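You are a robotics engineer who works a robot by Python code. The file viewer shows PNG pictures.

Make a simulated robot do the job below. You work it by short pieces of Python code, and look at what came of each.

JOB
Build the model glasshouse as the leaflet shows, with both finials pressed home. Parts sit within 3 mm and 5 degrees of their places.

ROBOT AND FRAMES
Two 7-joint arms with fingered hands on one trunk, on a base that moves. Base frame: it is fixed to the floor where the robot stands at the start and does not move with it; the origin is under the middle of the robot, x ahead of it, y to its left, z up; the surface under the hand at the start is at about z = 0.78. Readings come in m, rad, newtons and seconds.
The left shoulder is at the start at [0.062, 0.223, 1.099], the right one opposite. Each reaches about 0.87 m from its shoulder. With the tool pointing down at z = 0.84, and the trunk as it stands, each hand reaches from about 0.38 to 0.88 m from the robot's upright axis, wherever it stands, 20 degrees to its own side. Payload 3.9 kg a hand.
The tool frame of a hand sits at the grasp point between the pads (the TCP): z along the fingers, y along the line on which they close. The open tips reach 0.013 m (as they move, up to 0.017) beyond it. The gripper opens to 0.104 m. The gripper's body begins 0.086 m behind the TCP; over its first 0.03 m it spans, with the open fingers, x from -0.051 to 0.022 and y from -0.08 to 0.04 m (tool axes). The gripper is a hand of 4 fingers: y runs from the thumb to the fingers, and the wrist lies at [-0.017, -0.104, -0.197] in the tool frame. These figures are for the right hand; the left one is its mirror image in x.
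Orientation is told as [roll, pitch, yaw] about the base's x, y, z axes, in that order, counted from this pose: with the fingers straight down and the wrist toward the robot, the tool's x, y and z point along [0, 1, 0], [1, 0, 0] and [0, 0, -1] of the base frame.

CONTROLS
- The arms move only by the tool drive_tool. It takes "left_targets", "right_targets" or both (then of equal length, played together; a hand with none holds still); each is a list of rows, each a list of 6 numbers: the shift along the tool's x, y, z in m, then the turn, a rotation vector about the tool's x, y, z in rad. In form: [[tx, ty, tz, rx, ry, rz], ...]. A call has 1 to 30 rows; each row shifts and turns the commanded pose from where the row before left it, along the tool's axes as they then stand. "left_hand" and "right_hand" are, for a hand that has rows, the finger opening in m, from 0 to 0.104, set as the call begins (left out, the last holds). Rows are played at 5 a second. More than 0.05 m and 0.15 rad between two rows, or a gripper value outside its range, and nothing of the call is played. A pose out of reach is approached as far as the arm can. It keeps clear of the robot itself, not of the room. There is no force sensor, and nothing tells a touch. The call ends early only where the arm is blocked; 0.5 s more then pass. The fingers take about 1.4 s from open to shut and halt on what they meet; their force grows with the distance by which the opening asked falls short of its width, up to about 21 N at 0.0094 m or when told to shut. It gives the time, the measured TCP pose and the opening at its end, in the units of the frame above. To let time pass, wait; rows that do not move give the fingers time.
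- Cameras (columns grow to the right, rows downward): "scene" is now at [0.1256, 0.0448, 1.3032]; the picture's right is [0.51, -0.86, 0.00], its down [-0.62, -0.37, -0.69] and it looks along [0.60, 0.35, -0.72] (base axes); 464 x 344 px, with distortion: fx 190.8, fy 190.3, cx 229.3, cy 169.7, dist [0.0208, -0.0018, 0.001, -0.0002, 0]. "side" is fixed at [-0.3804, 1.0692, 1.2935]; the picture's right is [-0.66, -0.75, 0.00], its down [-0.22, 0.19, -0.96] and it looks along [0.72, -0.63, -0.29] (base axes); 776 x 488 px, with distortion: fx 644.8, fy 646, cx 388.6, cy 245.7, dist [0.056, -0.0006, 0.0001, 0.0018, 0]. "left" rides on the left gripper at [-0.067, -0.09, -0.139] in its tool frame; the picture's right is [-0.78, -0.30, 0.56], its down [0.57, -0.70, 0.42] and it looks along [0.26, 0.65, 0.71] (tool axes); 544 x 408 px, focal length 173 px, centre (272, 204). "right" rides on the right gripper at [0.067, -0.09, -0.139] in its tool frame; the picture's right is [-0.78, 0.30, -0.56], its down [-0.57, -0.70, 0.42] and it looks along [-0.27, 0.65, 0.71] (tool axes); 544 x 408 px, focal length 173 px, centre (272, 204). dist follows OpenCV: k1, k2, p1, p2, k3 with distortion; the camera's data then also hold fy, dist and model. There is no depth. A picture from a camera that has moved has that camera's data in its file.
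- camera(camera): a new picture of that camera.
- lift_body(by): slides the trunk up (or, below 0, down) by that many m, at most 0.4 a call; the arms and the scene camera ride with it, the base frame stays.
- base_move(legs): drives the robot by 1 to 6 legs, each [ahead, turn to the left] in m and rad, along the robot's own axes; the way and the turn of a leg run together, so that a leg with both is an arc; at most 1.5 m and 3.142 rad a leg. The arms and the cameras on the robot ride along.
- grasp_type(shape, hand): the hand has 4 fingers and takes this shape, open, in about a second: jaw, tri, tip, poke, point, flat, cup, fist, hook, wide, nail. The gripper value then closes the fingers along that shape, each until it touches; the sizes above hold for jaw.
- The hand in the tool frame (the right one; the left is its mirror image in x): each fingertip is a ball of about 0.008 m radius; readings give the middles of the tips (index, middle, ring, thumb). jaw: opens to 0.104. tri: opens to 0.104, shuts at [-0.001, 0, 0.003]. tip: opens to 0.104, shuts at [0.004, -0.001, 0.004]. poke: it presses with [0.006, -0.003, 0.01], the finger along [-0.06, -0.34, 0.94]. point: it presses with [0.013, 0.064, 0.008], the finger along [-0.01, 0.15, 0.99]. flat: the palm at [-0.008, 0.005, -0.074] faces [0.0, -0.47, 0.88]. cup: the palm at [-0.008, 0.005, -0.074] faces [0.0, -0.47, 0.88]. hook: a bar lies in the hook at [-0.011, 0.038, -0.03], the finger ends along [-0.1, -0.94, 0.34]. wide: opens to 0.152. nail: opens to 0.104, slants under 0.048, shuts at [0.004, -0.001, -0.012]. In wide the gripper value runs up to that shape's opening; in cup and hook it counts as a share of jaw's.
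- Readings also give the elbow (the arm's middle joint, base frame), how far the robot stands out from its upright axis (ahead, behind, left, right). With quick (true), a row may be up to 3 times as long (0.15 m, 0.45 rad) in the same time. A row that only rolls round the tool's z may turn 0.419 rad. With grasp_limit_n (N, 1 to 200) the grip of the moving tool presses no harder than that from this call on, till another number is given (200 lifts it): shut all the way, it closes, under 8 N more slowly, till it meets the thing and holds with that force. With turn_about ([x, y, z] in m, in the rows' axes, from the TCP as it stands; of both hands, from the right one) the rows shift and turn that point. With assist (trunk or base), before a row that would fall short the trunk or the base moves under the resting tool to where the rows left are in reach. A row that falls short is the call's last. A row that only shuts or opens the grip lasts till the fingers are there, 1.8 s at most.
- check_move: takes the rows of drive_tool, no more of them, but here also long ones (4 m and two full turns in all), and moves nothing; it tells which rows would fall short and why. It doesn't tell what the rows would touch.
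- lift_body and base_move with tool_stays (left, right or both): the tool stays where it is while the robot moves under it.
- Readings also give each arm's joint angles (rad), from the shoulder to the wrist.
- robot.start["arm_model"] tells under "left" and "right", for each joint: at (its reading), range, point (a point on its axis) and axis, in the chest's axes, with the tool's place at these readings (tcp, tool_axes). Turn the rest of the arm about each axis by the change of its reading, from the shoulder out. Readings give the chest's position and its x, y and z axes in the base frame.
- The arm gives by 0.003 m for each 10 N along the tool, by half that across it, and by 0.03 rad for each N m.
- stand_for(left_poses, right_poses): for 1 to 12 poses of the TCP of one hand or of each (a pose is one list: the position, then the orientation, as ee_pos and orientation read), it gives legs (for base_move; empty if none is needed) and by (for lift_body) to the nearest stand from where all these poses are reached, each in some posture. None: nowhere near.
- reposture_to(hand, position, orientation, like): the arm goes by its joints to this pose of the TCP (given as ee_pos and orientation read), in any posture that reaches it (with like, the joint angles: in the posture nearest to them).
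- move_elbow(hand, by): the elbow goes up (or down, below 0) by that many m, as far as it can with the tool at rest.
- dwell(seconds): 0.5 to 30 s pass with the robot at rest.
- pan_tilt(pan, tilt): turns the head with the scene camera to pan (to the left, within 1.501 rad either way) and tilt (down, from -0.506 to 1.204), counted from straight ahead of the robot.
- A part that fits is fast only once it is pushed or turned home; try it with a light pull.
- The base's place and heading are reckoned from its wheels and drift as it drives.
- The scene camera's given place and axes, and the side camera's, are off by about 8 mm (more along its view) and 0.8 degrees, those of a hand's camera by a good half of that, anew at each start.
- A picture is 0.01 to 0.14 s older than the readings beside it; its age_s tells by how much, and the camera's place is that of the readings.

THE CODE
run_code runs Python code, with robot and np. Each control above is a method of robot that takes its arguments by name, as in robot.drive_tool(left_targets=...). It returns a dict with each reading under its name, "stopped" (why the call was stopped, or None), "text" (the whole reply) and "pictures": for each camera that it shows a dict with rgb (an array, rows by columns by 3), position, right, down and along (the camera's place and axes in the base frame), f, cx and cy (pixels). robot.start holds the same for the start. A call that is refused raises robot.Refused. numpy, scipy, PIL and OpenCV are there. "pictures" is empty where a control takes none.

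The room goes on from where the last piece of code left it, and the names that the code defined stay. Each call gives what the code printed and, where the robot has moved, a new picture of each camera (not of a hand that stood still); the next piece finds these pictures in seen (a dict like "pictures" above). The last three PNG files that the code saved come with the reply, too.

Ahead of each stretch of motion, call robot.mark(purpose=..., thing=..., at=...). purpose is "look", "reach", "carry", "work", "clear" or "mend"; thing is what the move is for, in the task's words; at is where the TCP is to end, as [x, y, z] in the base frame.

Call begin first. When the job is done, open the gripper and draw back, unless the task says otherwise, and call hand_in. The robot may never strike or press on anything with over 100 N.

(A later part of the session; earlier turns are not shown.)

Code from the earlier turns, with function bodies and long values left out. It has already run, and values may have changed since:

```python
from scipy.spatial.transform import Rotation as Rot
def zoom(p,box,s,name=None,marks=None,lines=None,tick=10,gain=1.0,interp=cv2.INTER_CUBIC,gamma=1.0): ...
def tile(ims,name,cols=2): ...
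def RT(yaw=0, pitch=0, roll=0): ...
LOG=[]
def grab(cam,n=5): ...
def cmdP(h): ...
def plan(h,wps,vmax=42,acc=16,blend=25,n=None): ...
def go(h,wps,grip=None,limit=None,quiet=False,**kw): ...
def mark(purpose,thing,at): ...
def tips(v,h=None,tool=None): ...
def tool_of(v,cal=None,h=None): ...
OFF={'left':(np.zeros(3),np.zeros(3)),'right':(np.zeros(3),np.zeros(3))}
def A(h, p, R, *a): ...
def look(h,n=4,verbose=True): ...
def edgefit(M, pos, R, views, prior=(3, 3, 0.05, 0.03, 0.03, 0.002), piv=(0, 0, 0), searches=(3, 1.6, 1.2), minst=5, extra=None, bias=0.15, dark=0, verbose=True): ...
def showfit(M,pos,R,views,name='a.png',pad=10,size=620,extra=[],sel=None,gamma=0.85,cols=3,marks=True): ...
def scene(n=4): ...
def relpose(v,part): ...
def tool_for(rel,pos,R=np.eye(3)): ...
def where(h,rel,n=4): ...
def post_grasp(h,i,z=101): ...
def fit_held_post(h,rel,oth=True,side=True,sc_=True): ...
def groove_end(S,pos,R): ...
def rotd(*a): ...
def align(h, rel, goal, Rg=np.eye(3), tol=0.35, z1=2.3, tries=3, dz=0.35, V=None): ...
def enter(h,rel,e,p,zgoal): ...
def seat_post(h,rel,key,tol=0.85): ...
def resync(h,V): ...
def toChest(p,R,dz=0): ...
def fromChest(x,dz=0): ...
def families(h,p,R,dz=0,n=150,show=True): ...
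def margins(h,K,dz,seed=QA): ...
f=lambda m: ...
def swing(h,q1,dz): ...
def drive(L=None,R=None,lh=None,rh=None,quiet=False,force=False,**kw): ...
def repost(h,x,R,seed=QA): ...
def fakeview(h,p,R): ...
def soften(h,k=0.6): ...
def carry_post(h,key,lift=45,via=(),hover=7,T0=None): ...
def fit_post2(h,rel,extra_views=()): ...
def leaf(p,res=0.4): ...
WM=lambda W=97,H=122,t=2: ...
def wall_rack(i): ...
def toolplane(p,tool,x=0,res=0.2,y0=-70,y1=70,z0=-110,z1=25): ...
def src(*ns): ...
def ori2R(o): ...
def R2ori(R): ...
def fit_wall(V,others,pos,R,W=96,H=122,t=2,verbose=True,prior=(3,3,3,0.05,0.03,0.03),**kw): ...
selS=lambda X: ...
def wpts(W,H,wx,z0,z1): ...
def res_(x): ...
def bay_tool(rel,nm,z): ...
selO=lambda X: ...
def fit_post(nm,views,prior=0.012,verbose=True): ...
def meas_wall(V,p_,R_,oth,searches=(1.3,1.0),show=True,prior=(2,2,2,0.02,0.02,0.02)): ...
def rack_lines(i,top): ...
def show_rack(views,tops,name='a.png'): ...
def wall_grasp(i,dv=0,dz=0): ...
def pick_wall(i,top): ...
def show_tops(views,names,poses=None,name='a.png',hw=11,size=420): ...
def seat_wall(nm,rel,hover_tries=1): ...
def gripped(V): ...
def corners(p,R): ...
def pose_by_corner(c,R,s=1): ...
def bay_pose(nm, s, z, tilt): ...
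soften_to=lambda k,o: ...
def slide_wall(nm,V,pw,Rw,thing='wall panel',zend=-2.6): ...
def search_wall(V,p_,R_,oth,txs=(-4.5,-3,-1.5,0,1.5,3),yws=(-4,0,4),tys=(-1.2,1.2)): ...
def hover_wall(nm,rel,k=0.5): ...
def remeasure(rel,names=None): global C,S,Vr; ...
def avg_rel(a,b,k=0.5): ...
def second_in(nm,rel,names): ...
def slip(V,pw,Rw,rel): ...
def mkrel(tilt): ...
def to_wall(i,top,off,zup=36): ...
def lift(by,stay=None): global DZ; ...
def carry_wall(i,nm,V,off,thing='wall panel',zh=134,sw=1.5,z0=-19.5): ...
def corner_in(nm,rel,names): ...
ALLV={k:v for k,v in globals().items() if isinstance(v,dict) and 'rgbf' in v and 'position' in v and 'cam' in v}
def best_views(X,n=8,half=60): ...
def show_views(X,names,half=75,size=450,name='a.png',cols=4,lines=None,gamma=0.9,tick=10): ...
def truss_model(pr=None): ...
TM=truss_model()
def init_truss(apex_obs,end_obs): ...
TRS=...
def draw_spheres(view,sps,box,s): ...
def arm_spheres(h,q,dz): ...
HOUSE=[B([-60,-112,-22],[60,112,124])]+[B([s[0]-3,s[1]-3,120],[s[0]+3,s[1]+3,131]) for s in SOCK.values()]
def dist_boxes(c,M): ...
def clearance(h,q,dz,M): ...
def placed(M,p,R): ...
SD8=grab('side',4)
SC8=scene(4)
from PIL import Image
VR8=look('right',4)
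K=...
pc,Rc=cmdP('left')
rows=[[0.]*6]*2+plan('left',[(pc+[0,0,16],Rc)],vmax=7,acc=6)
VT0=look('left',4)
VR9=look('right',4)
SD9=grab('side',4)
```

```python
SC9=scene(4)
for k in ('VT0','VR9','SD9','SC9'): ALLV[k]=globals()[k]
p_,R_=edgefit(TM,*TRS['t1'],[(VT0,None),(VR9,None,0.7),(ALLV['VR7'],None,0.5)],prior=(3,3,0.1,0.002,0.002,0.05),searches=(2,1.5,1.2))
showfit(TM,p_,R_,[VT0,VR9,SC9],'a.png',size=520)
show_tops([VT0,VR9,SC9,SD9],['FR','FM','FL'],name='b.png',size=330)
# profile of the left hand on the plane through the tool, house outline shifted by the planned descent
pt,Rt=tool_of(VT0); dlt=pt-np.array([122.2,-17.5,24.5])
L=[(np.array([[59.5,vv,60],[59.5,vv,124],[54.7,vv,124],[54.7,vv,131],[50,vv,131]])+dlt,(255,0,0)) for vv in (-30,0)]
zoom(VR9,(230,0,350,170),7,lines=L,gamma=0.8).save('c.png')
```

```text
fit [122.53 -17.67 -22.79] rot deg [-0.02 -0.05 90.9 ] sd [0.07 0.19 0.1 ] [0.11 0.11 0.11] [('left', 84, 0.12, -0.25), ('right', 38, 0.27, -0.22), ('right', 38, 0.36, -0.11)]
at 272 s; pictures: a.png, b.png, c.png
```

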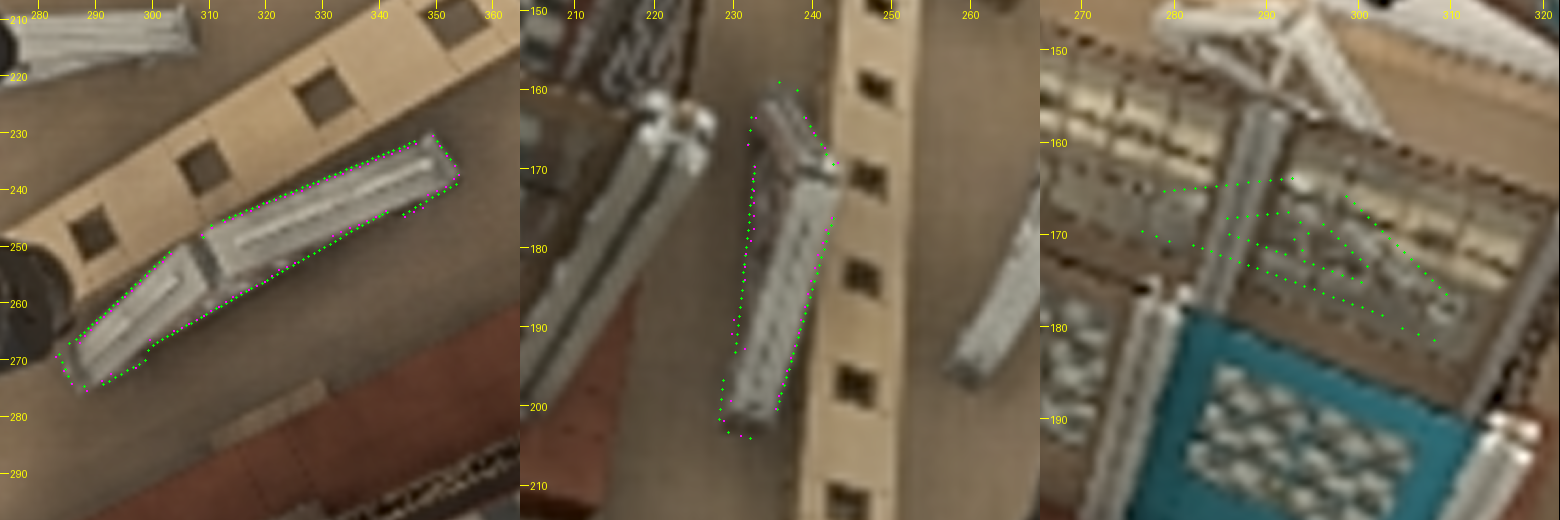

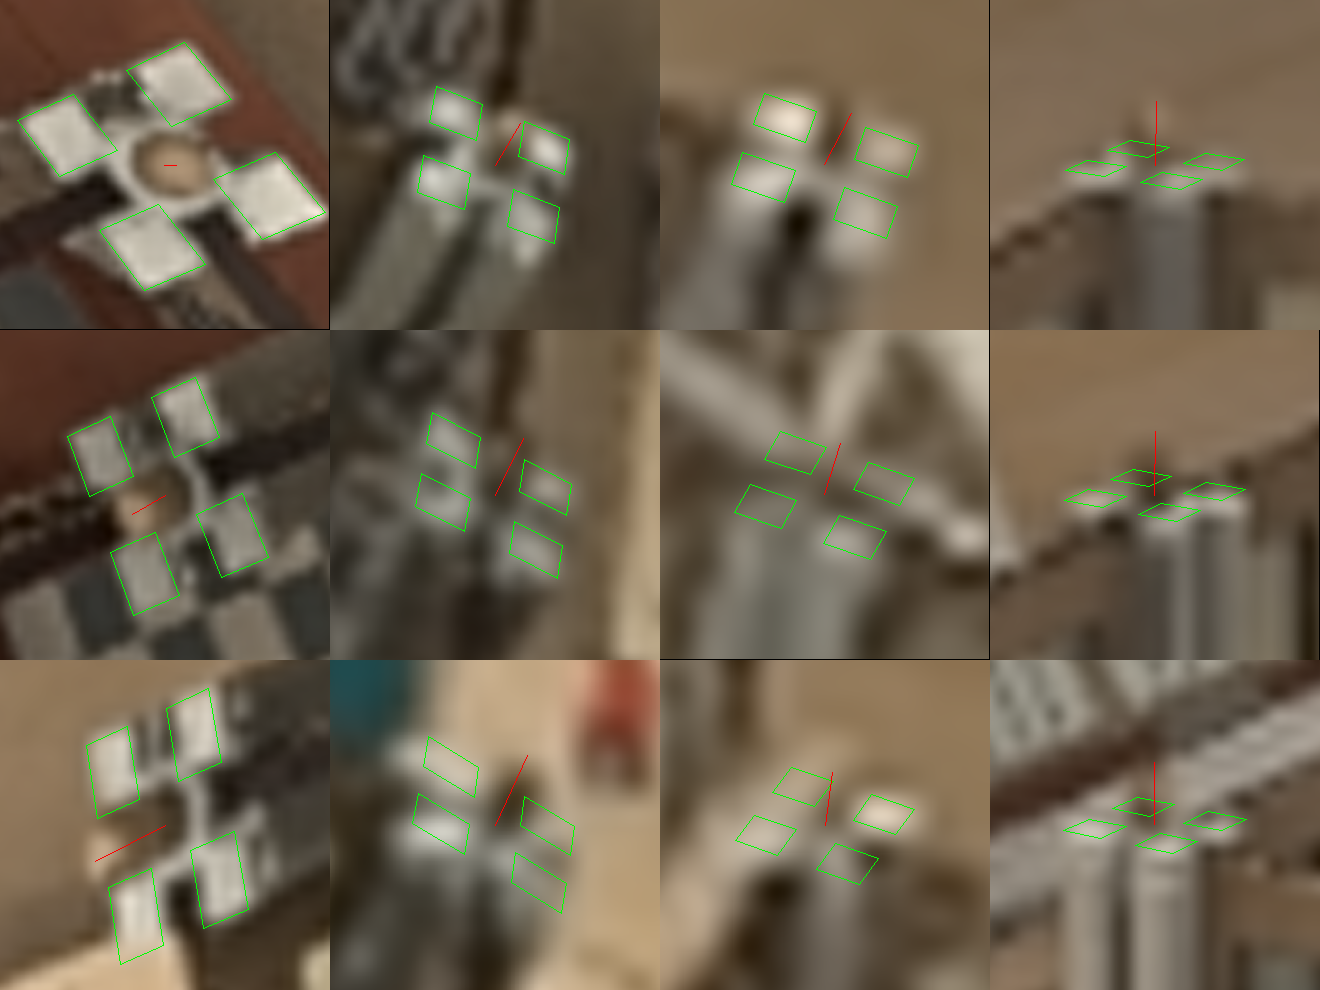

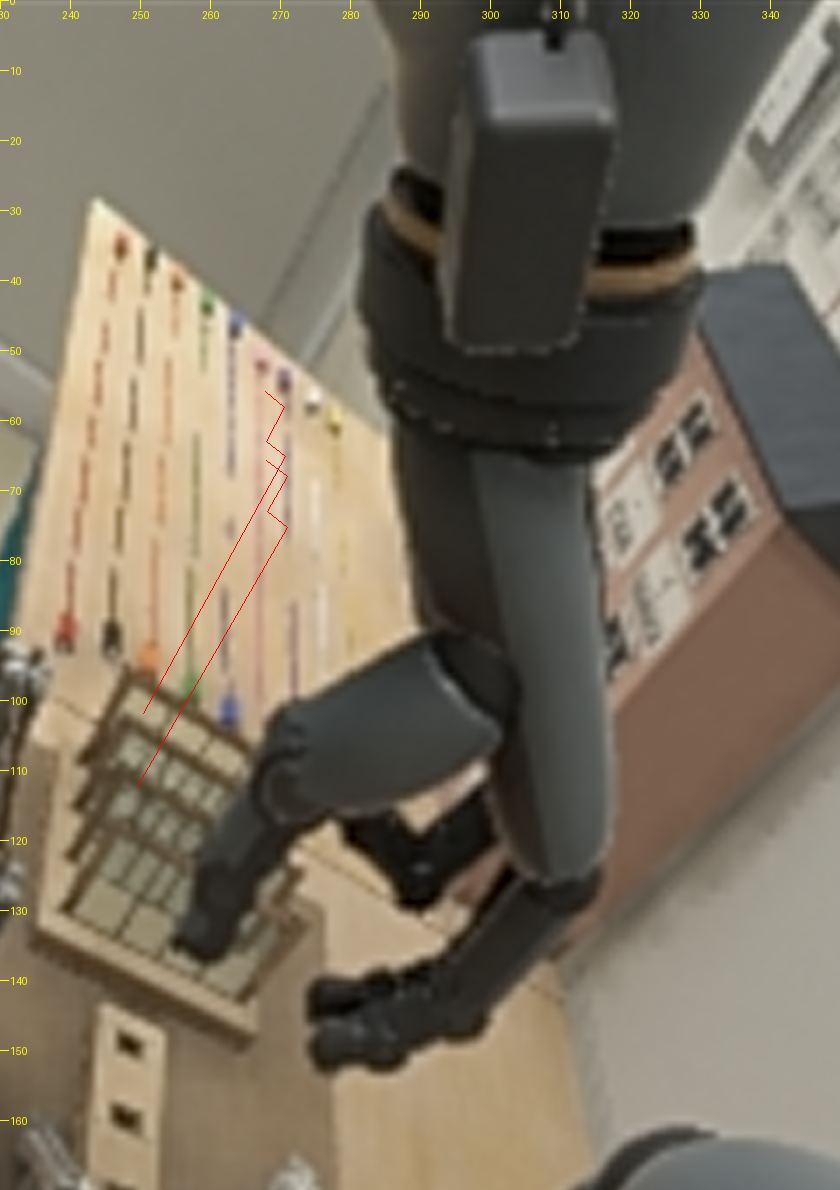

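```python
TRS['t1']=(p_,R_)
def truss_grasp(nm,Rt,h=44.0,sx=0.4):
    p0,R0t=TRS[nm]; return p0+[0,0,h]-3.5*Rt[:,2]+sx*Rt[:,0],Rt
G=truss_grasp('t1',RT(0.9,9)); print(G[0])
OFF['left']=(np.array([-0.8,0.7,0.0]),np.array([-0.001,-0.001,0.003]))
mark('reach','truss',G[0])
r=go('left',[A('left',G[0]+[1.5,0,40],G[1],30),A('left',*G,10)],blend=10,quiet=True)
VT1=look('left',4); VR10=look('right',4)
print(np.round(tips(VT1),1))
Image.fromarray(VT1['rgb'].astype(np.uint8)).resize((1360,1020),Image.LANCZOS).save('a.png')
zoom(VR10,(170,40,320,220),6,gamma=0.8).save('b.png')
```

```text
[123.071  -17.2643  24.6667]
left n 71 rms 0.10 dv [ 0.4  0.9 -1.6 -0.7 -1.8  1.1]
left tool [123.31 -17.71  24.26] off [-0.56  0.25 -0.4 ] [-3.   4.4  4.2]
right n 80 rms 0.15 dv [-0.1 -1.7  0.7  1.6  1.5  0.2]
right tool [  95.89 -244.44  200.53] off [0.89 0.56 0.53] [-0.  -1.   1.5]
[[146.1 -26.4  16.3]
 [146.9  -6.8  16.1]
 [125.1  12.4  78.8]
 [ 97.8 -18.7  25.7]]
at 274 s; pictures: scene, left, side, a.png, b.png
```

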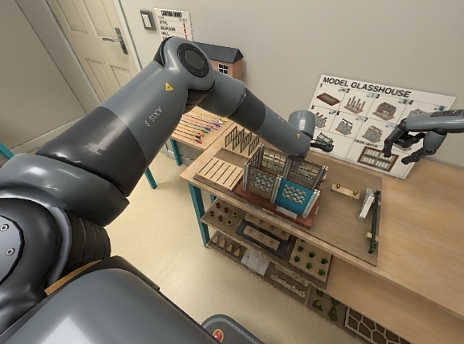

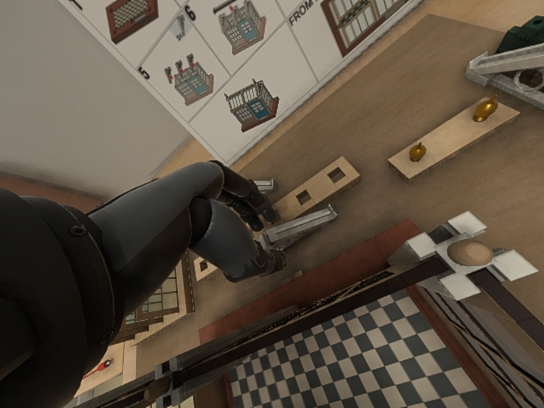

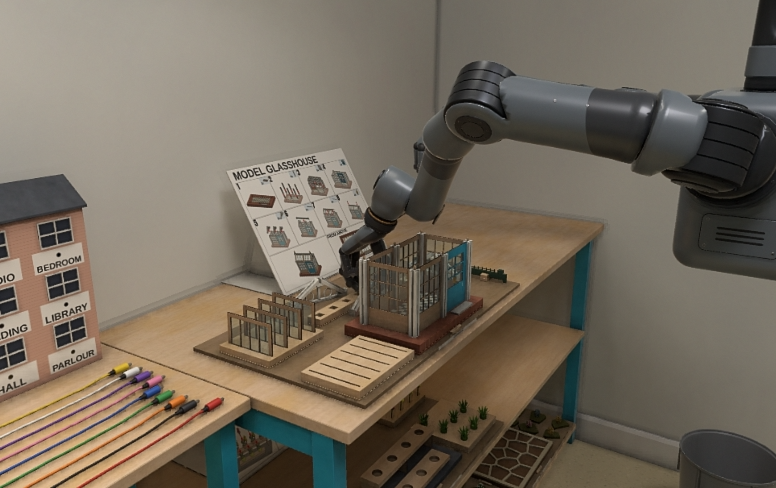

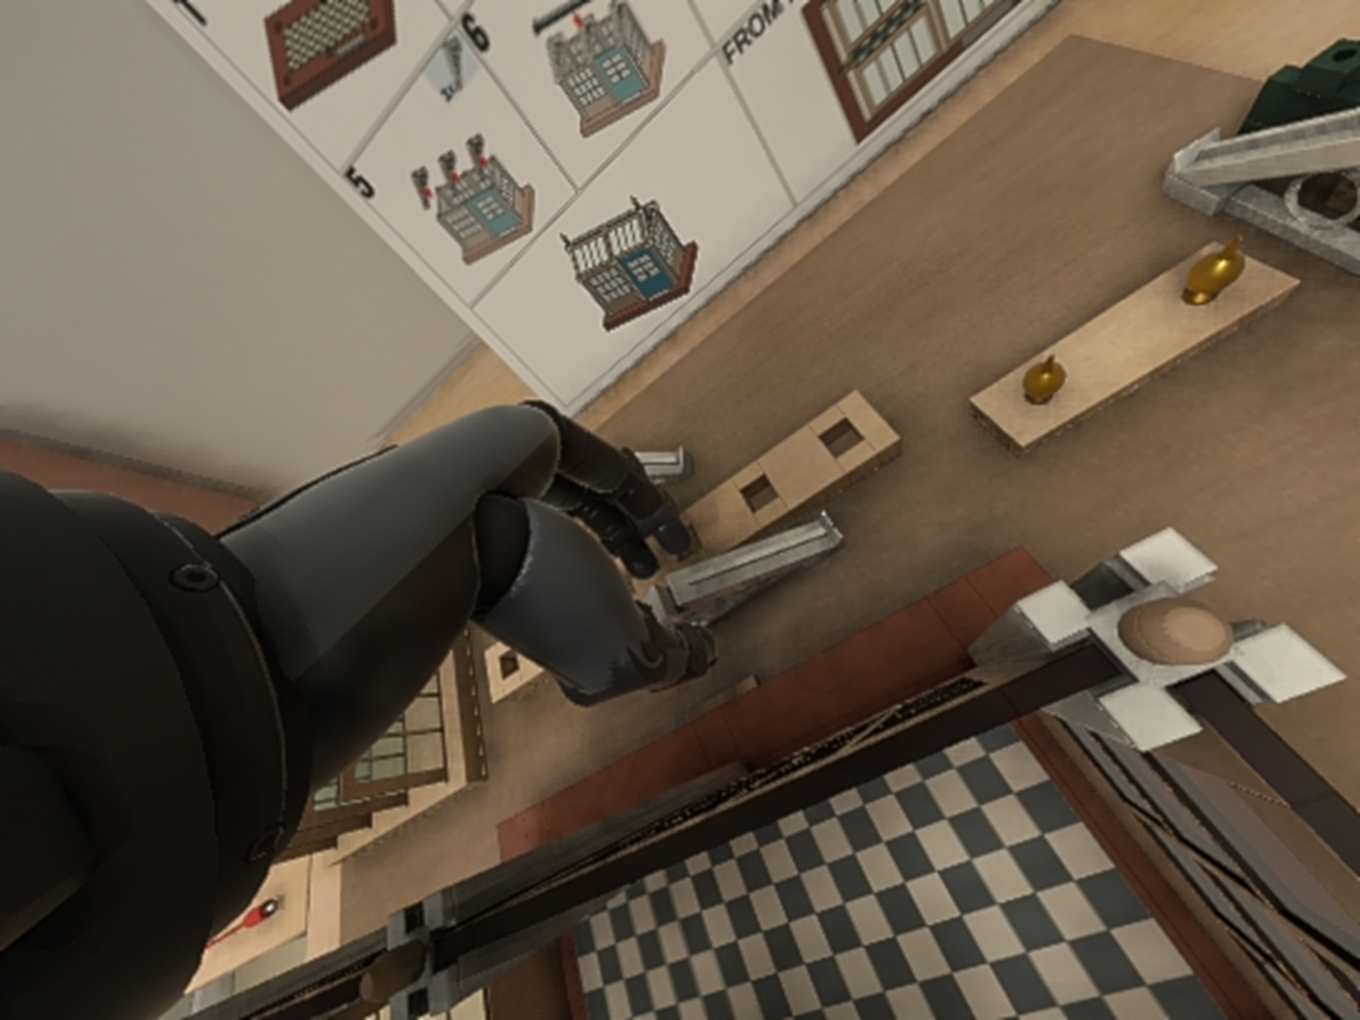

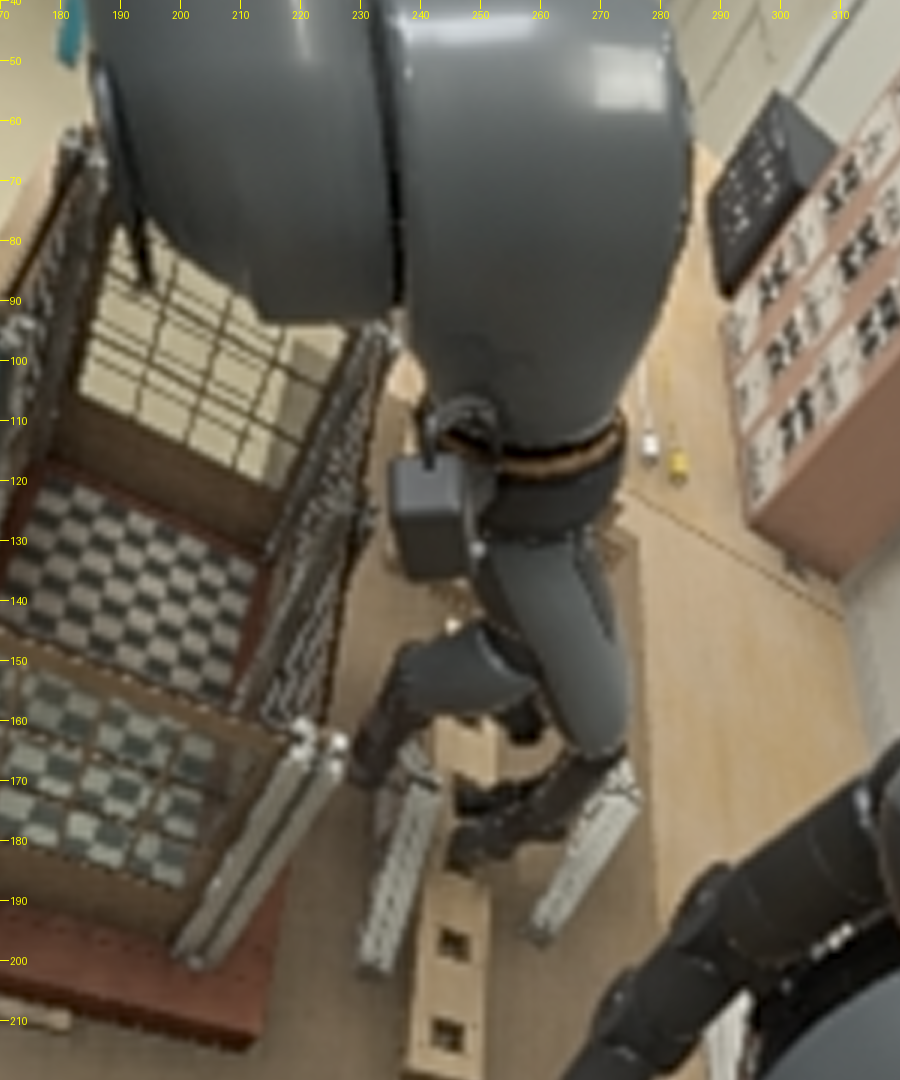

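```python
ALLV['VT1']=VT1
pc,Rc=cmdP('left')
rows=plan('left',[(pc+[0,0.5,0.9],Rc)],n=2)+[[0.]*6]*3
r=drive(L=rows,lh=0,grasp_limit_n=12,quiet=True); print('grip',r['left_grip_width'],r['left_fingertips'])
VT2=look('left',5); VR10=look('right',4); print(np.round(tips(VT2),1))
selL=lambda X:X[:,0]<-12
p_,R_=edgefit(TM,*TRS['t1'],[(VT2,selL),(VR10,lambda X:X[:,0]<-8,0.7)],prior=(2,2,1,0.08,0.03,0.05,0.002)[:6],searches=(2.5,1.5,1.2),piv=(0,0,44))
showfit(TM,p_,R_,[VT2,VR10],'a.png',size=750)
```

```text
grip 0.0067 [[-0.0082, 0.0107, 0.0037], [0.0106, 0.0121, 0.0037], [0.03, -0.0074, -0.0605], [-0.0005, -0.0126, 0.0032]]
left n 74 rms 0.10 dv [-0.3  0.5 -1.1 -1.  -2.1  0.8]
left tool [122.49 -17.34  25.47] off [-1.38  0.12 -0.1 ] [-3.6  2.6  4.8]
right n 80 rms 0.12 dv [-0.1 -1.7  0.7  1.3  1.4  0.6]
right tool [  95.65 -244.44  200.6 ] off [0.65 0.56 0.6 ] [-0.  -0.8  1.2]
[[132.6 -25.4  20.1]
 [133.7  -6.6  19.9]
 [124.3  12.8  86.3]
 [109.5 -18.1  24.3]]
fit [127.45 -17.07 -21.97] rot deg [-2.33 -6.74 83.53] sd [0.4  0.55 0.85] [1.   0.47 0.41] [('left', 59, 0.2, -0.39), ('right', 29, 0.21, -0.17)]
at 277 s; pictures: scene, left, side, a.png
```

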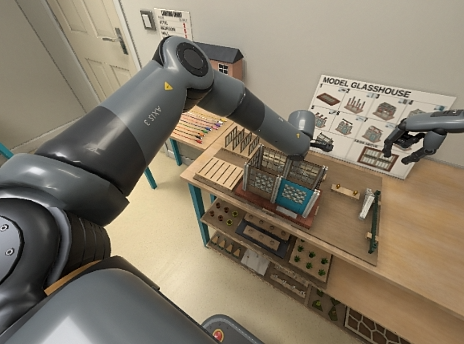

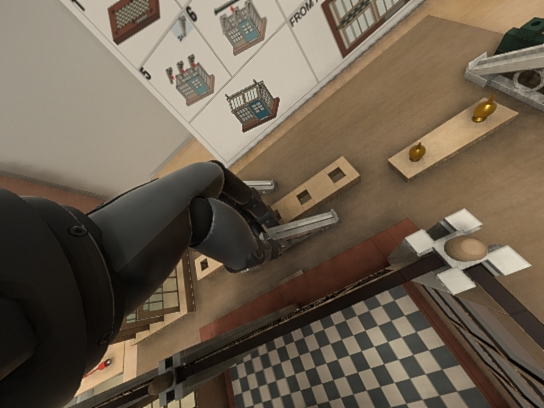

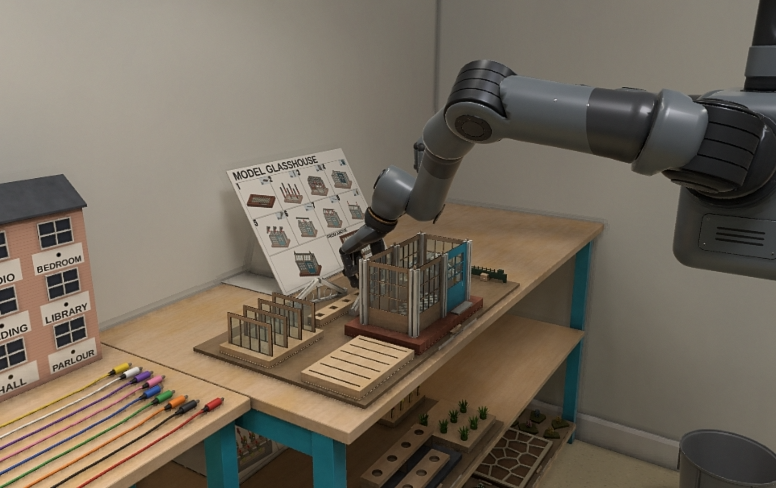

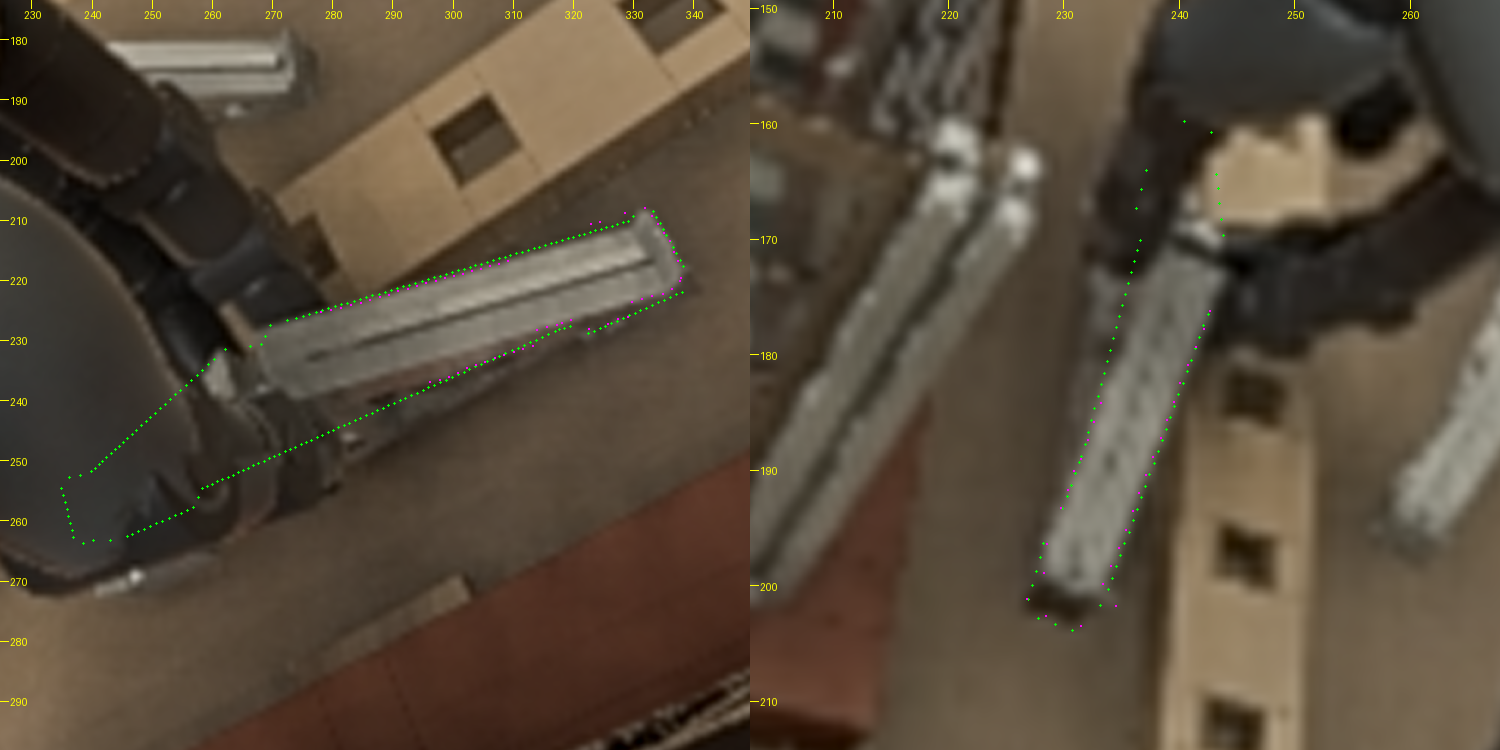

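```python
ALLV['VT2']=VT2
def truss_pose(apex,yaw,tilt=0,roll=0,h=44):
    R=rotd(0,0,yaw)@rotd(tilt,0,0)@rotd(0,roll,0); return np.array(apex,float)-R@[0,0,h],R
def ypr(R): 
    a=Rot.from_matrix(R).as_euler('ZXY',degrees=True); return np.round(a,2)
for t0 in (0,4,8):
    p0,R0t=truss_pose([121.8,-17.7,21.5],88,t0)
    p_,R_=edgefit(TM,p0,R0t,[(VT2,selL),(VR10,lambda X:X[:,0]<-8,0.7)],prior=(2,2,1,0.08,0.08,0.08),searches=(2,1.5,1.2),piv=(0,0,44)); print(np.round(p_+R_@[0,0,44],2),ypr(R_))
showfit(TM,p_,R_,[VT2,VR10],'a.png',size=750)
tile([zoom(VT2,(245,185,355,275),8,gamma=0.6),zoom(VT1,(245,185,355,275),8,gamma=0.6)],'b.png',2)
```

```text
fit [121.04 -16.57 -22.22] rot deg [ 3.02 -0.4  87.47] sd [0.47 0.69 0.88] [1.42 0.6  0.57] [('left', 67, 0.08, -0.14), ('right', 25, 0.1, -0.12)]
[122.29 -18.28  21.73] [87.52  1.73 -2.15]
fit [121.2  -17.5  -22.69] rot deg [ 1.24  2.06 86.27] sd [0.43 0.57 0.88] [1.32 0.55 0.52] [('left', 68, 0.1, -0.15), ('right', 25, 0.07, -0.07)]
[122.84 -17.15  21.28] [86.27  2.1   0.6 ]
fit [117.35 -16.95 -22.09] rot deg [ 5.02  4.31 89.32] sd [0.42 0.67 0.89] [1.42 0.5  0.65] [('left', 67, 0.12, 0.1), ('right', 24, 0.07, -0.01)]
[121.9  -17.32  21.67] [89.43  5.95 -0.42]
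at 277 s; pictures: a.png, b.png
```

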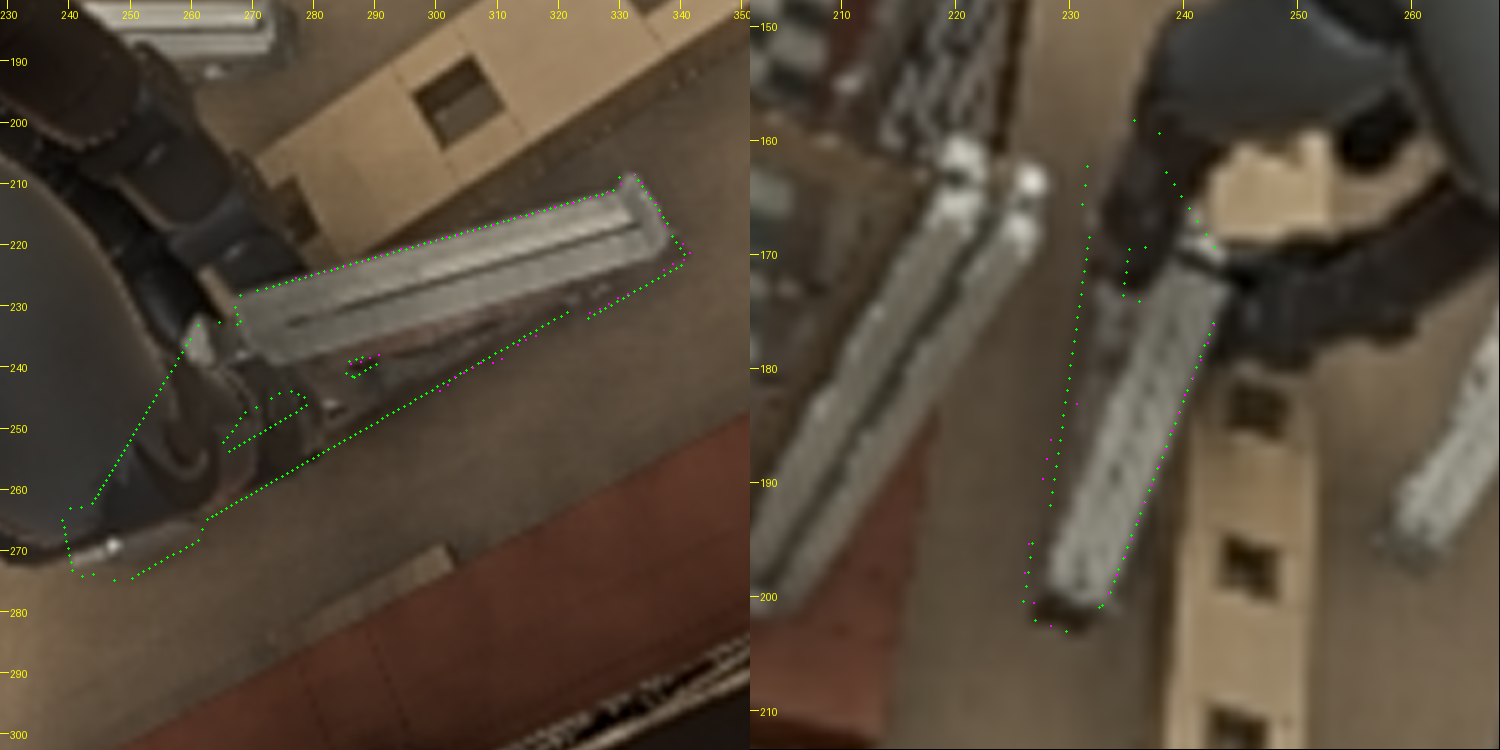

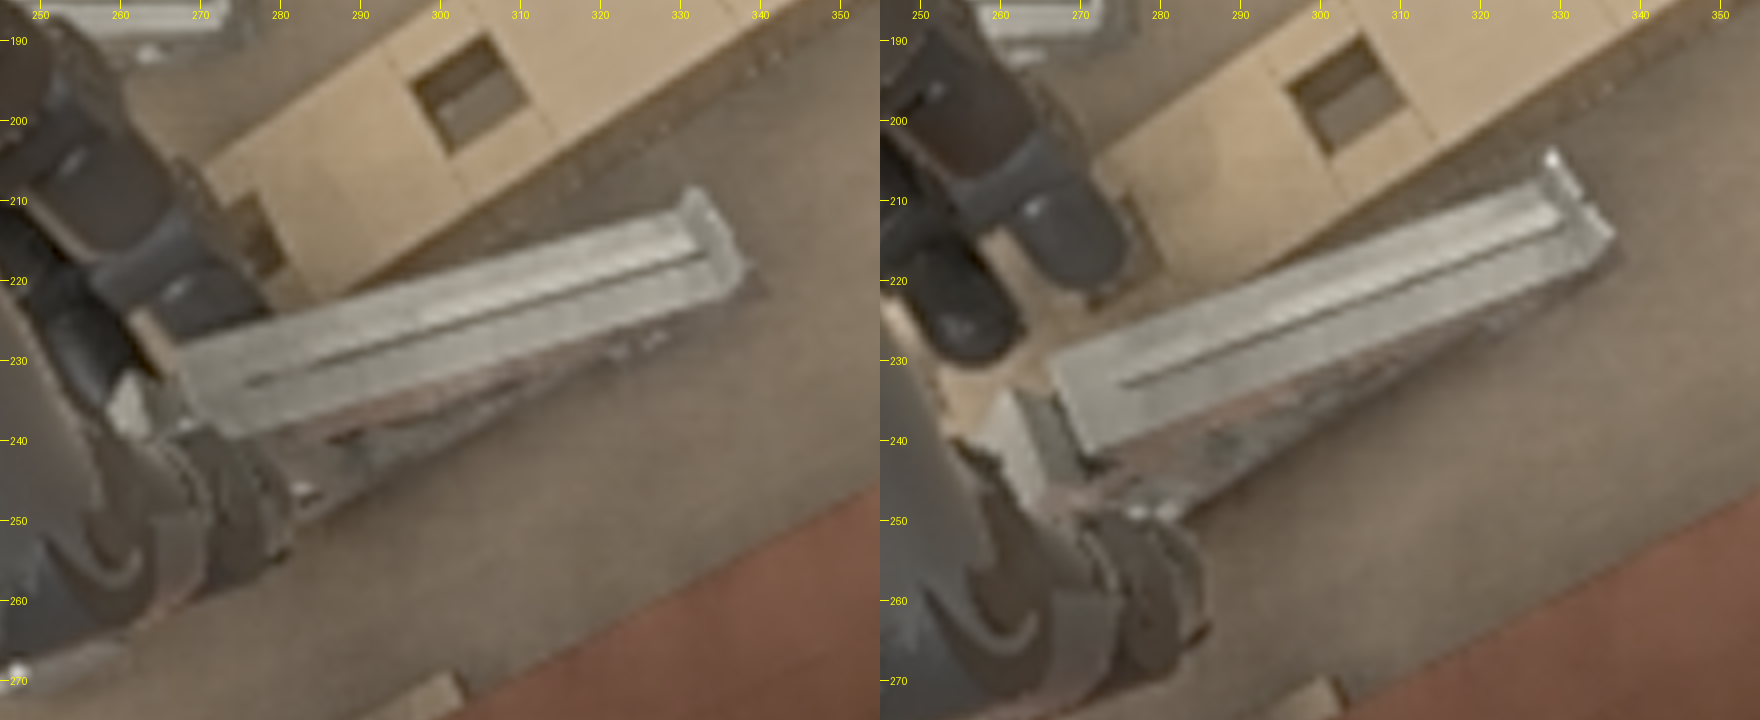

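```python
p0,R0t=truss_pose([122.3,-17.5,21.6],86.8,4.0,0)   # expect it to swing a little further when it is free
relT=relpose(VT2,(p0,R0t))
pc,Rc=cmdP('left')
OFF['left']=(np.array([-0.5,2.0,0.4]),np.array([-0.001,0.001,0.002]))
Tb=tool_for(relT,[0,0,139]); print(np.round(Tb[0],1),np.round(Tb[1],3))
mark('carry','truss',tool_for(relT,[0,0,124])[0])
r=go('left',[(pc+[0,0,12],Rc,7),(pc+[4,0,178],Rc,36),A('left',Tb[0]+[0,0,14],Tb[1],36),A('left',*Tb,10)],blend=[0,16,10],quiet=True)
V,p_,R_=where('left',relT,6); Vr=look('right',6); S=grab('side',6); C=scene(6); print(V['read']['left_fingertips'])
showfit(TM,p_,R_,[V,Vr,S,C],'a.png',size=700,cols=2,marks=False)
```

```text
[  0.2   0.1 186.9] [[ 0.997  0.072 -0.014]
 [ 0.073 -0.993  0.09 ]
 [-0.008 -0.091 -0.996]]
left tool [  2.13  -1.03 186.15] off [ 1.46  0.88 -0.32] [2.1 2.2 4.3]
  part [  1.91  -0.98 138.28] [0.18 0.07 0.13]
right n 79 rms 0.12 dv [-0.2 -1.7  1.   1.3  1.   1. ]
right tool [  95.69 -243.76  199.8 ] off [ 0.69  1.24 -0.2 ] [ 0.1 -0.2  1. ]
[[-0.0082, 0.0107, 0.0037], [0.0106, 0.0121, 0.0037], [0.0306, -0.0043, -0.0652], [0.0001, -0.0138, 0.0028]]
at 282 s; pictures: scene, left, side, a.png
```

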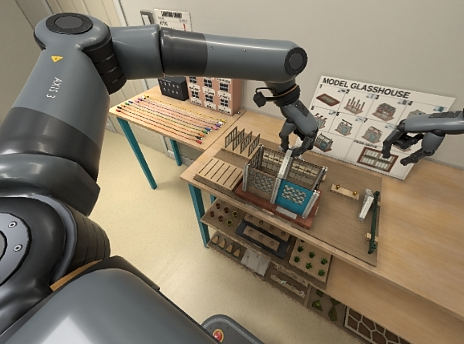

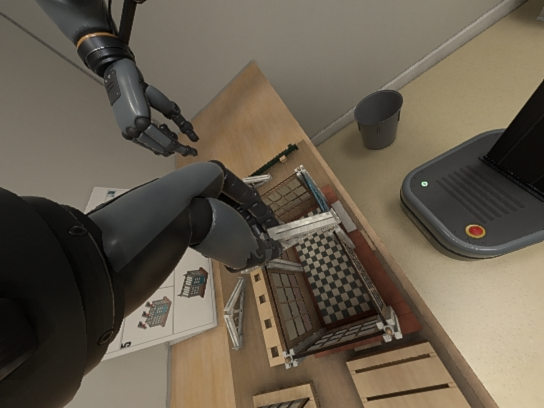

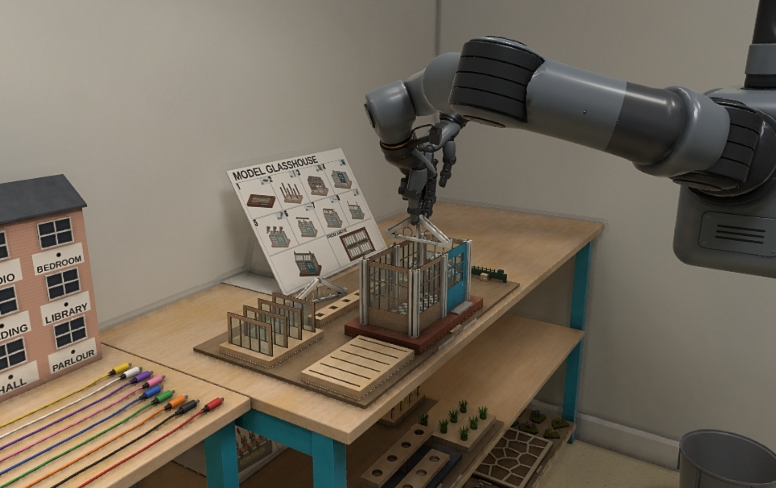

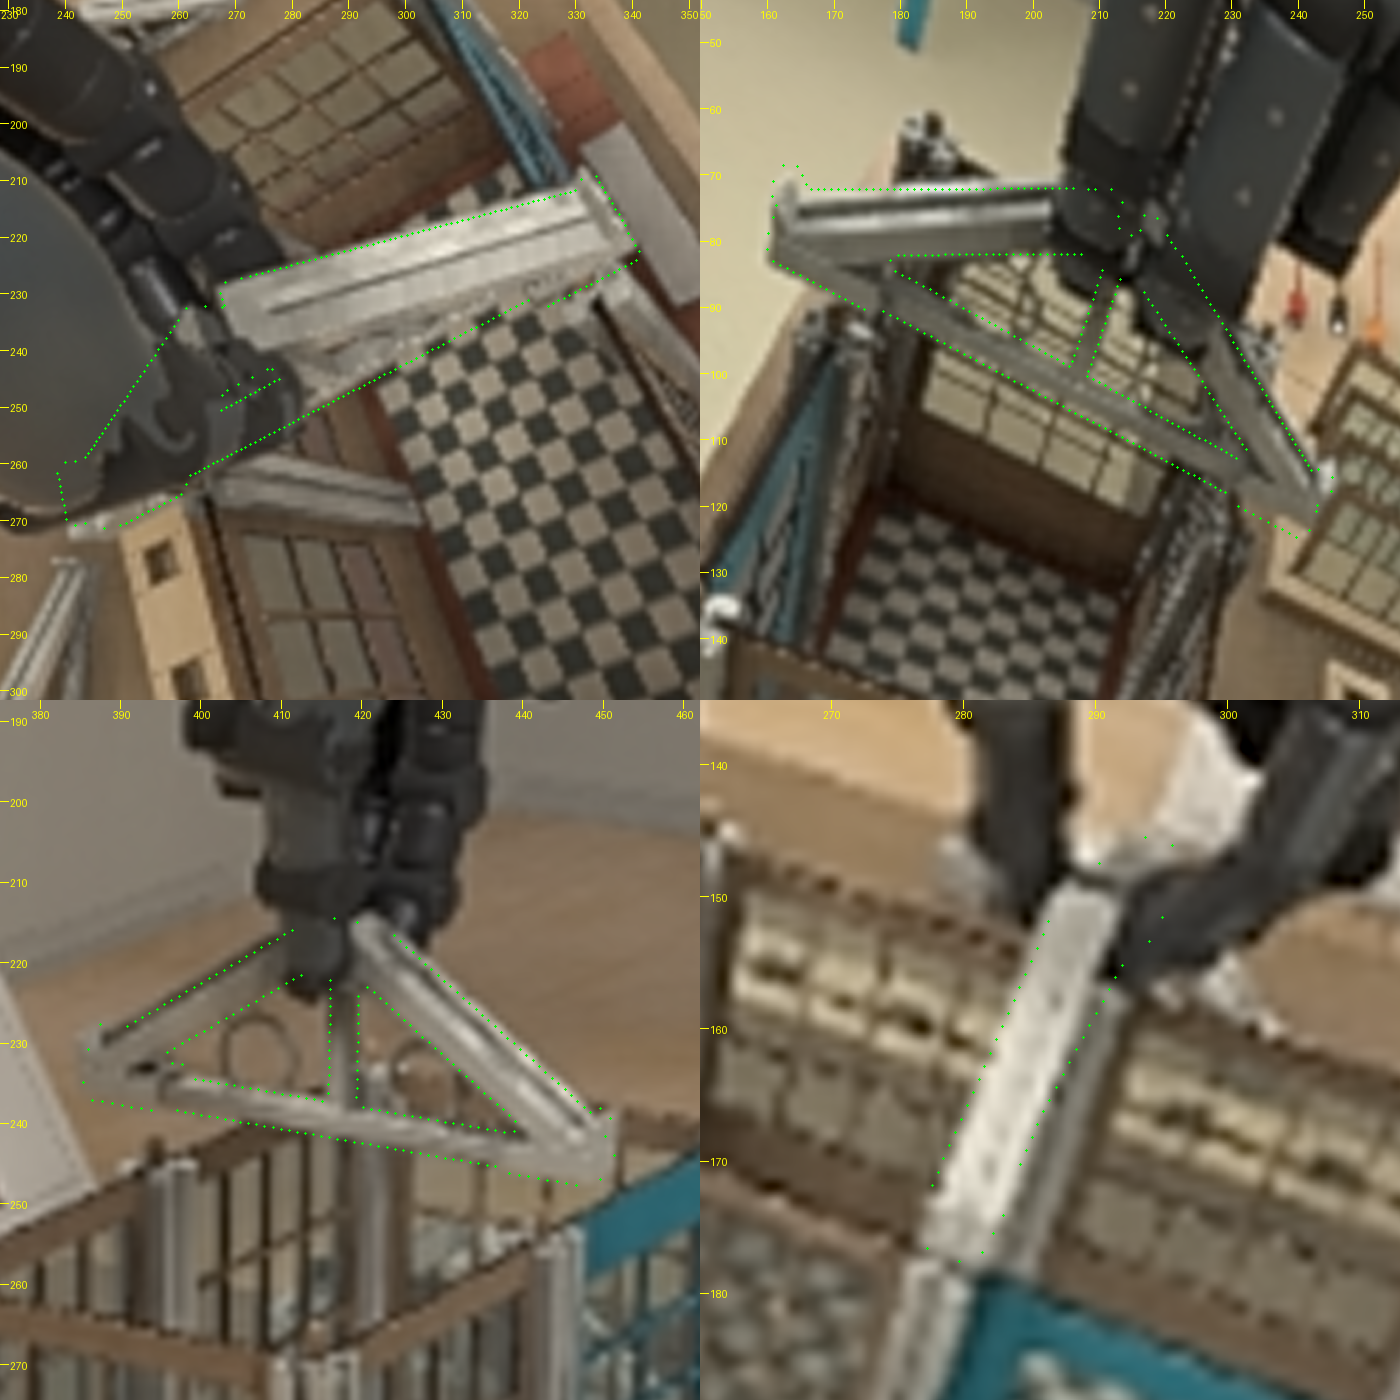

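```python
s_left=lambda X:(X[:,0]<-12)|((X[:,0]>40)&(X[:,2]<0.5))
s_right=lambda X:(np.abs(X[:,0])>26)|(X[:,2]<22)
s_side=lambda X:(np.abs(X[:,0])>16)|(X[:,2]<28)
s_scene=lambda X:(X[:,0]<-14)
def holes(p,R): return np.array([p+R@[-52.45,0,0],p+R@[52.45,0,0]])
def fit_truss(p,R,views,prior=(2,2,2,0.05,0.05,0.05),searches=(2,1.5,1.2,1.0)):
    p,R=edgefit(TM,p,R,views,prior=prior,searches=searches,piv=(0,0,44)); print('  ypr',ypr(R),'holes',np.round(holes(p,R),2).tolist()); return p,R
pa,Ra=fit_truss(p_,R_,[(V,s_left),(Vr,s_right,0.8),(S,s_side,0.8),(C,s_scene,0.6)])
fit_truss(pa,Ra,[(V,s_left),(Vr,s_right,0.8)])
fit_truss(pa,Ra,[(V,s_left),(S,s_side,0.8)])
fit_truss(pa,Ra,[(Vr,s_right,0.8),(S,s_side,0.8),(C,s_scene,0.6)])
pa,Ra=fit_truss(pa,Ra,[(V,s_left),(Vr,s_right,0.8),(S,s_side,0.8),(C,s_scene,0.6)])
showfit(TM,pa,Ra,[V,Vr,S,C],'a.png',size=700,cols=2)
show_tops([V,Vr,S,C],['NM','FM','NL'],name='b.png',size=330)
print(len(V['ck']),len(C['ck']))
```

```text
fit [  2.56  -1.15 138.81] rot deg [-0.36 -0.68  2.06] sd [0.12 0.13 0.05] [0.24 0.09 0.08] [('left', 80, 0.12, -0.14), ('right', 154, 0.3, -0.2), ('side', 133, 0.39, 0.09), ('scene', 20, 0.38, 0.07)]
  ypr [ 2.06 -0.37 -0.67] holes [[-49.85, -3.04, 138.2], [54.97, 0.74, 139.42]]
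fit [  2.21  -1.23 138.32] rot deg [-0.39 -1.44  2.44] sd [0.15 0.14 0.07] [0.27 0.12 0.08] [('left', 75, 0.14, -0.23), ('right', 156, 0.34, 0.01)]
  ypr [ 2.43 -0.42 -1.43] holes [[-50.17, -3.47, 137.01], [54.6, 1.0, 139.63]]
fit [  2.48  -0.89 139.38] rot deg [-0.43 -0.42  2.01] sd [0.15 0.15 0.1 ] [0.29 0.16 0.11] [('left', 77, 0.12, -0.13), ('side', 133, 0.29, 0.07)]
  ypr [ 2.01 -0.44 -0.41] holes [[-49.94, -2.73, 139.01], [54.89, 0.95, 139.76]]
fit [  3.03  -1.7  138.93] rot deg [-0.58 -0.41  1.53] sd [0.15 0.26 0.06] [0.43 0.11 0.18] [('right', 153, 0.25, -0.17), ('side', 132, 0.31, 0.07), ('scene', 20, 0.4, 0.09)]
  ypr [ 1.53 -0.58 -0.4 ] holes [[-49.4, -3.1, 138.56], [55.46, -0.3, 139.29]]
fit [  2.56  -1.13 138.81] rot deg [-0.34 -0.7   2.08] sd [0.12 0.13 0.05] [0.24 0.09 0.08] [('left', 79, 0.12, -0.14), ('right', 154, 0.29, -0.21), ('side', 133, 0.38, 0.09), ('scene', 20, 0.38, 0.07)]
  ypr [ 2.08 -0.35 -0.69] holes [[-49.85, -3.03, 138.18], [54.97, 0.78, 139.45]]
89 43
at 282 s; pictures: a.png, b.png
```

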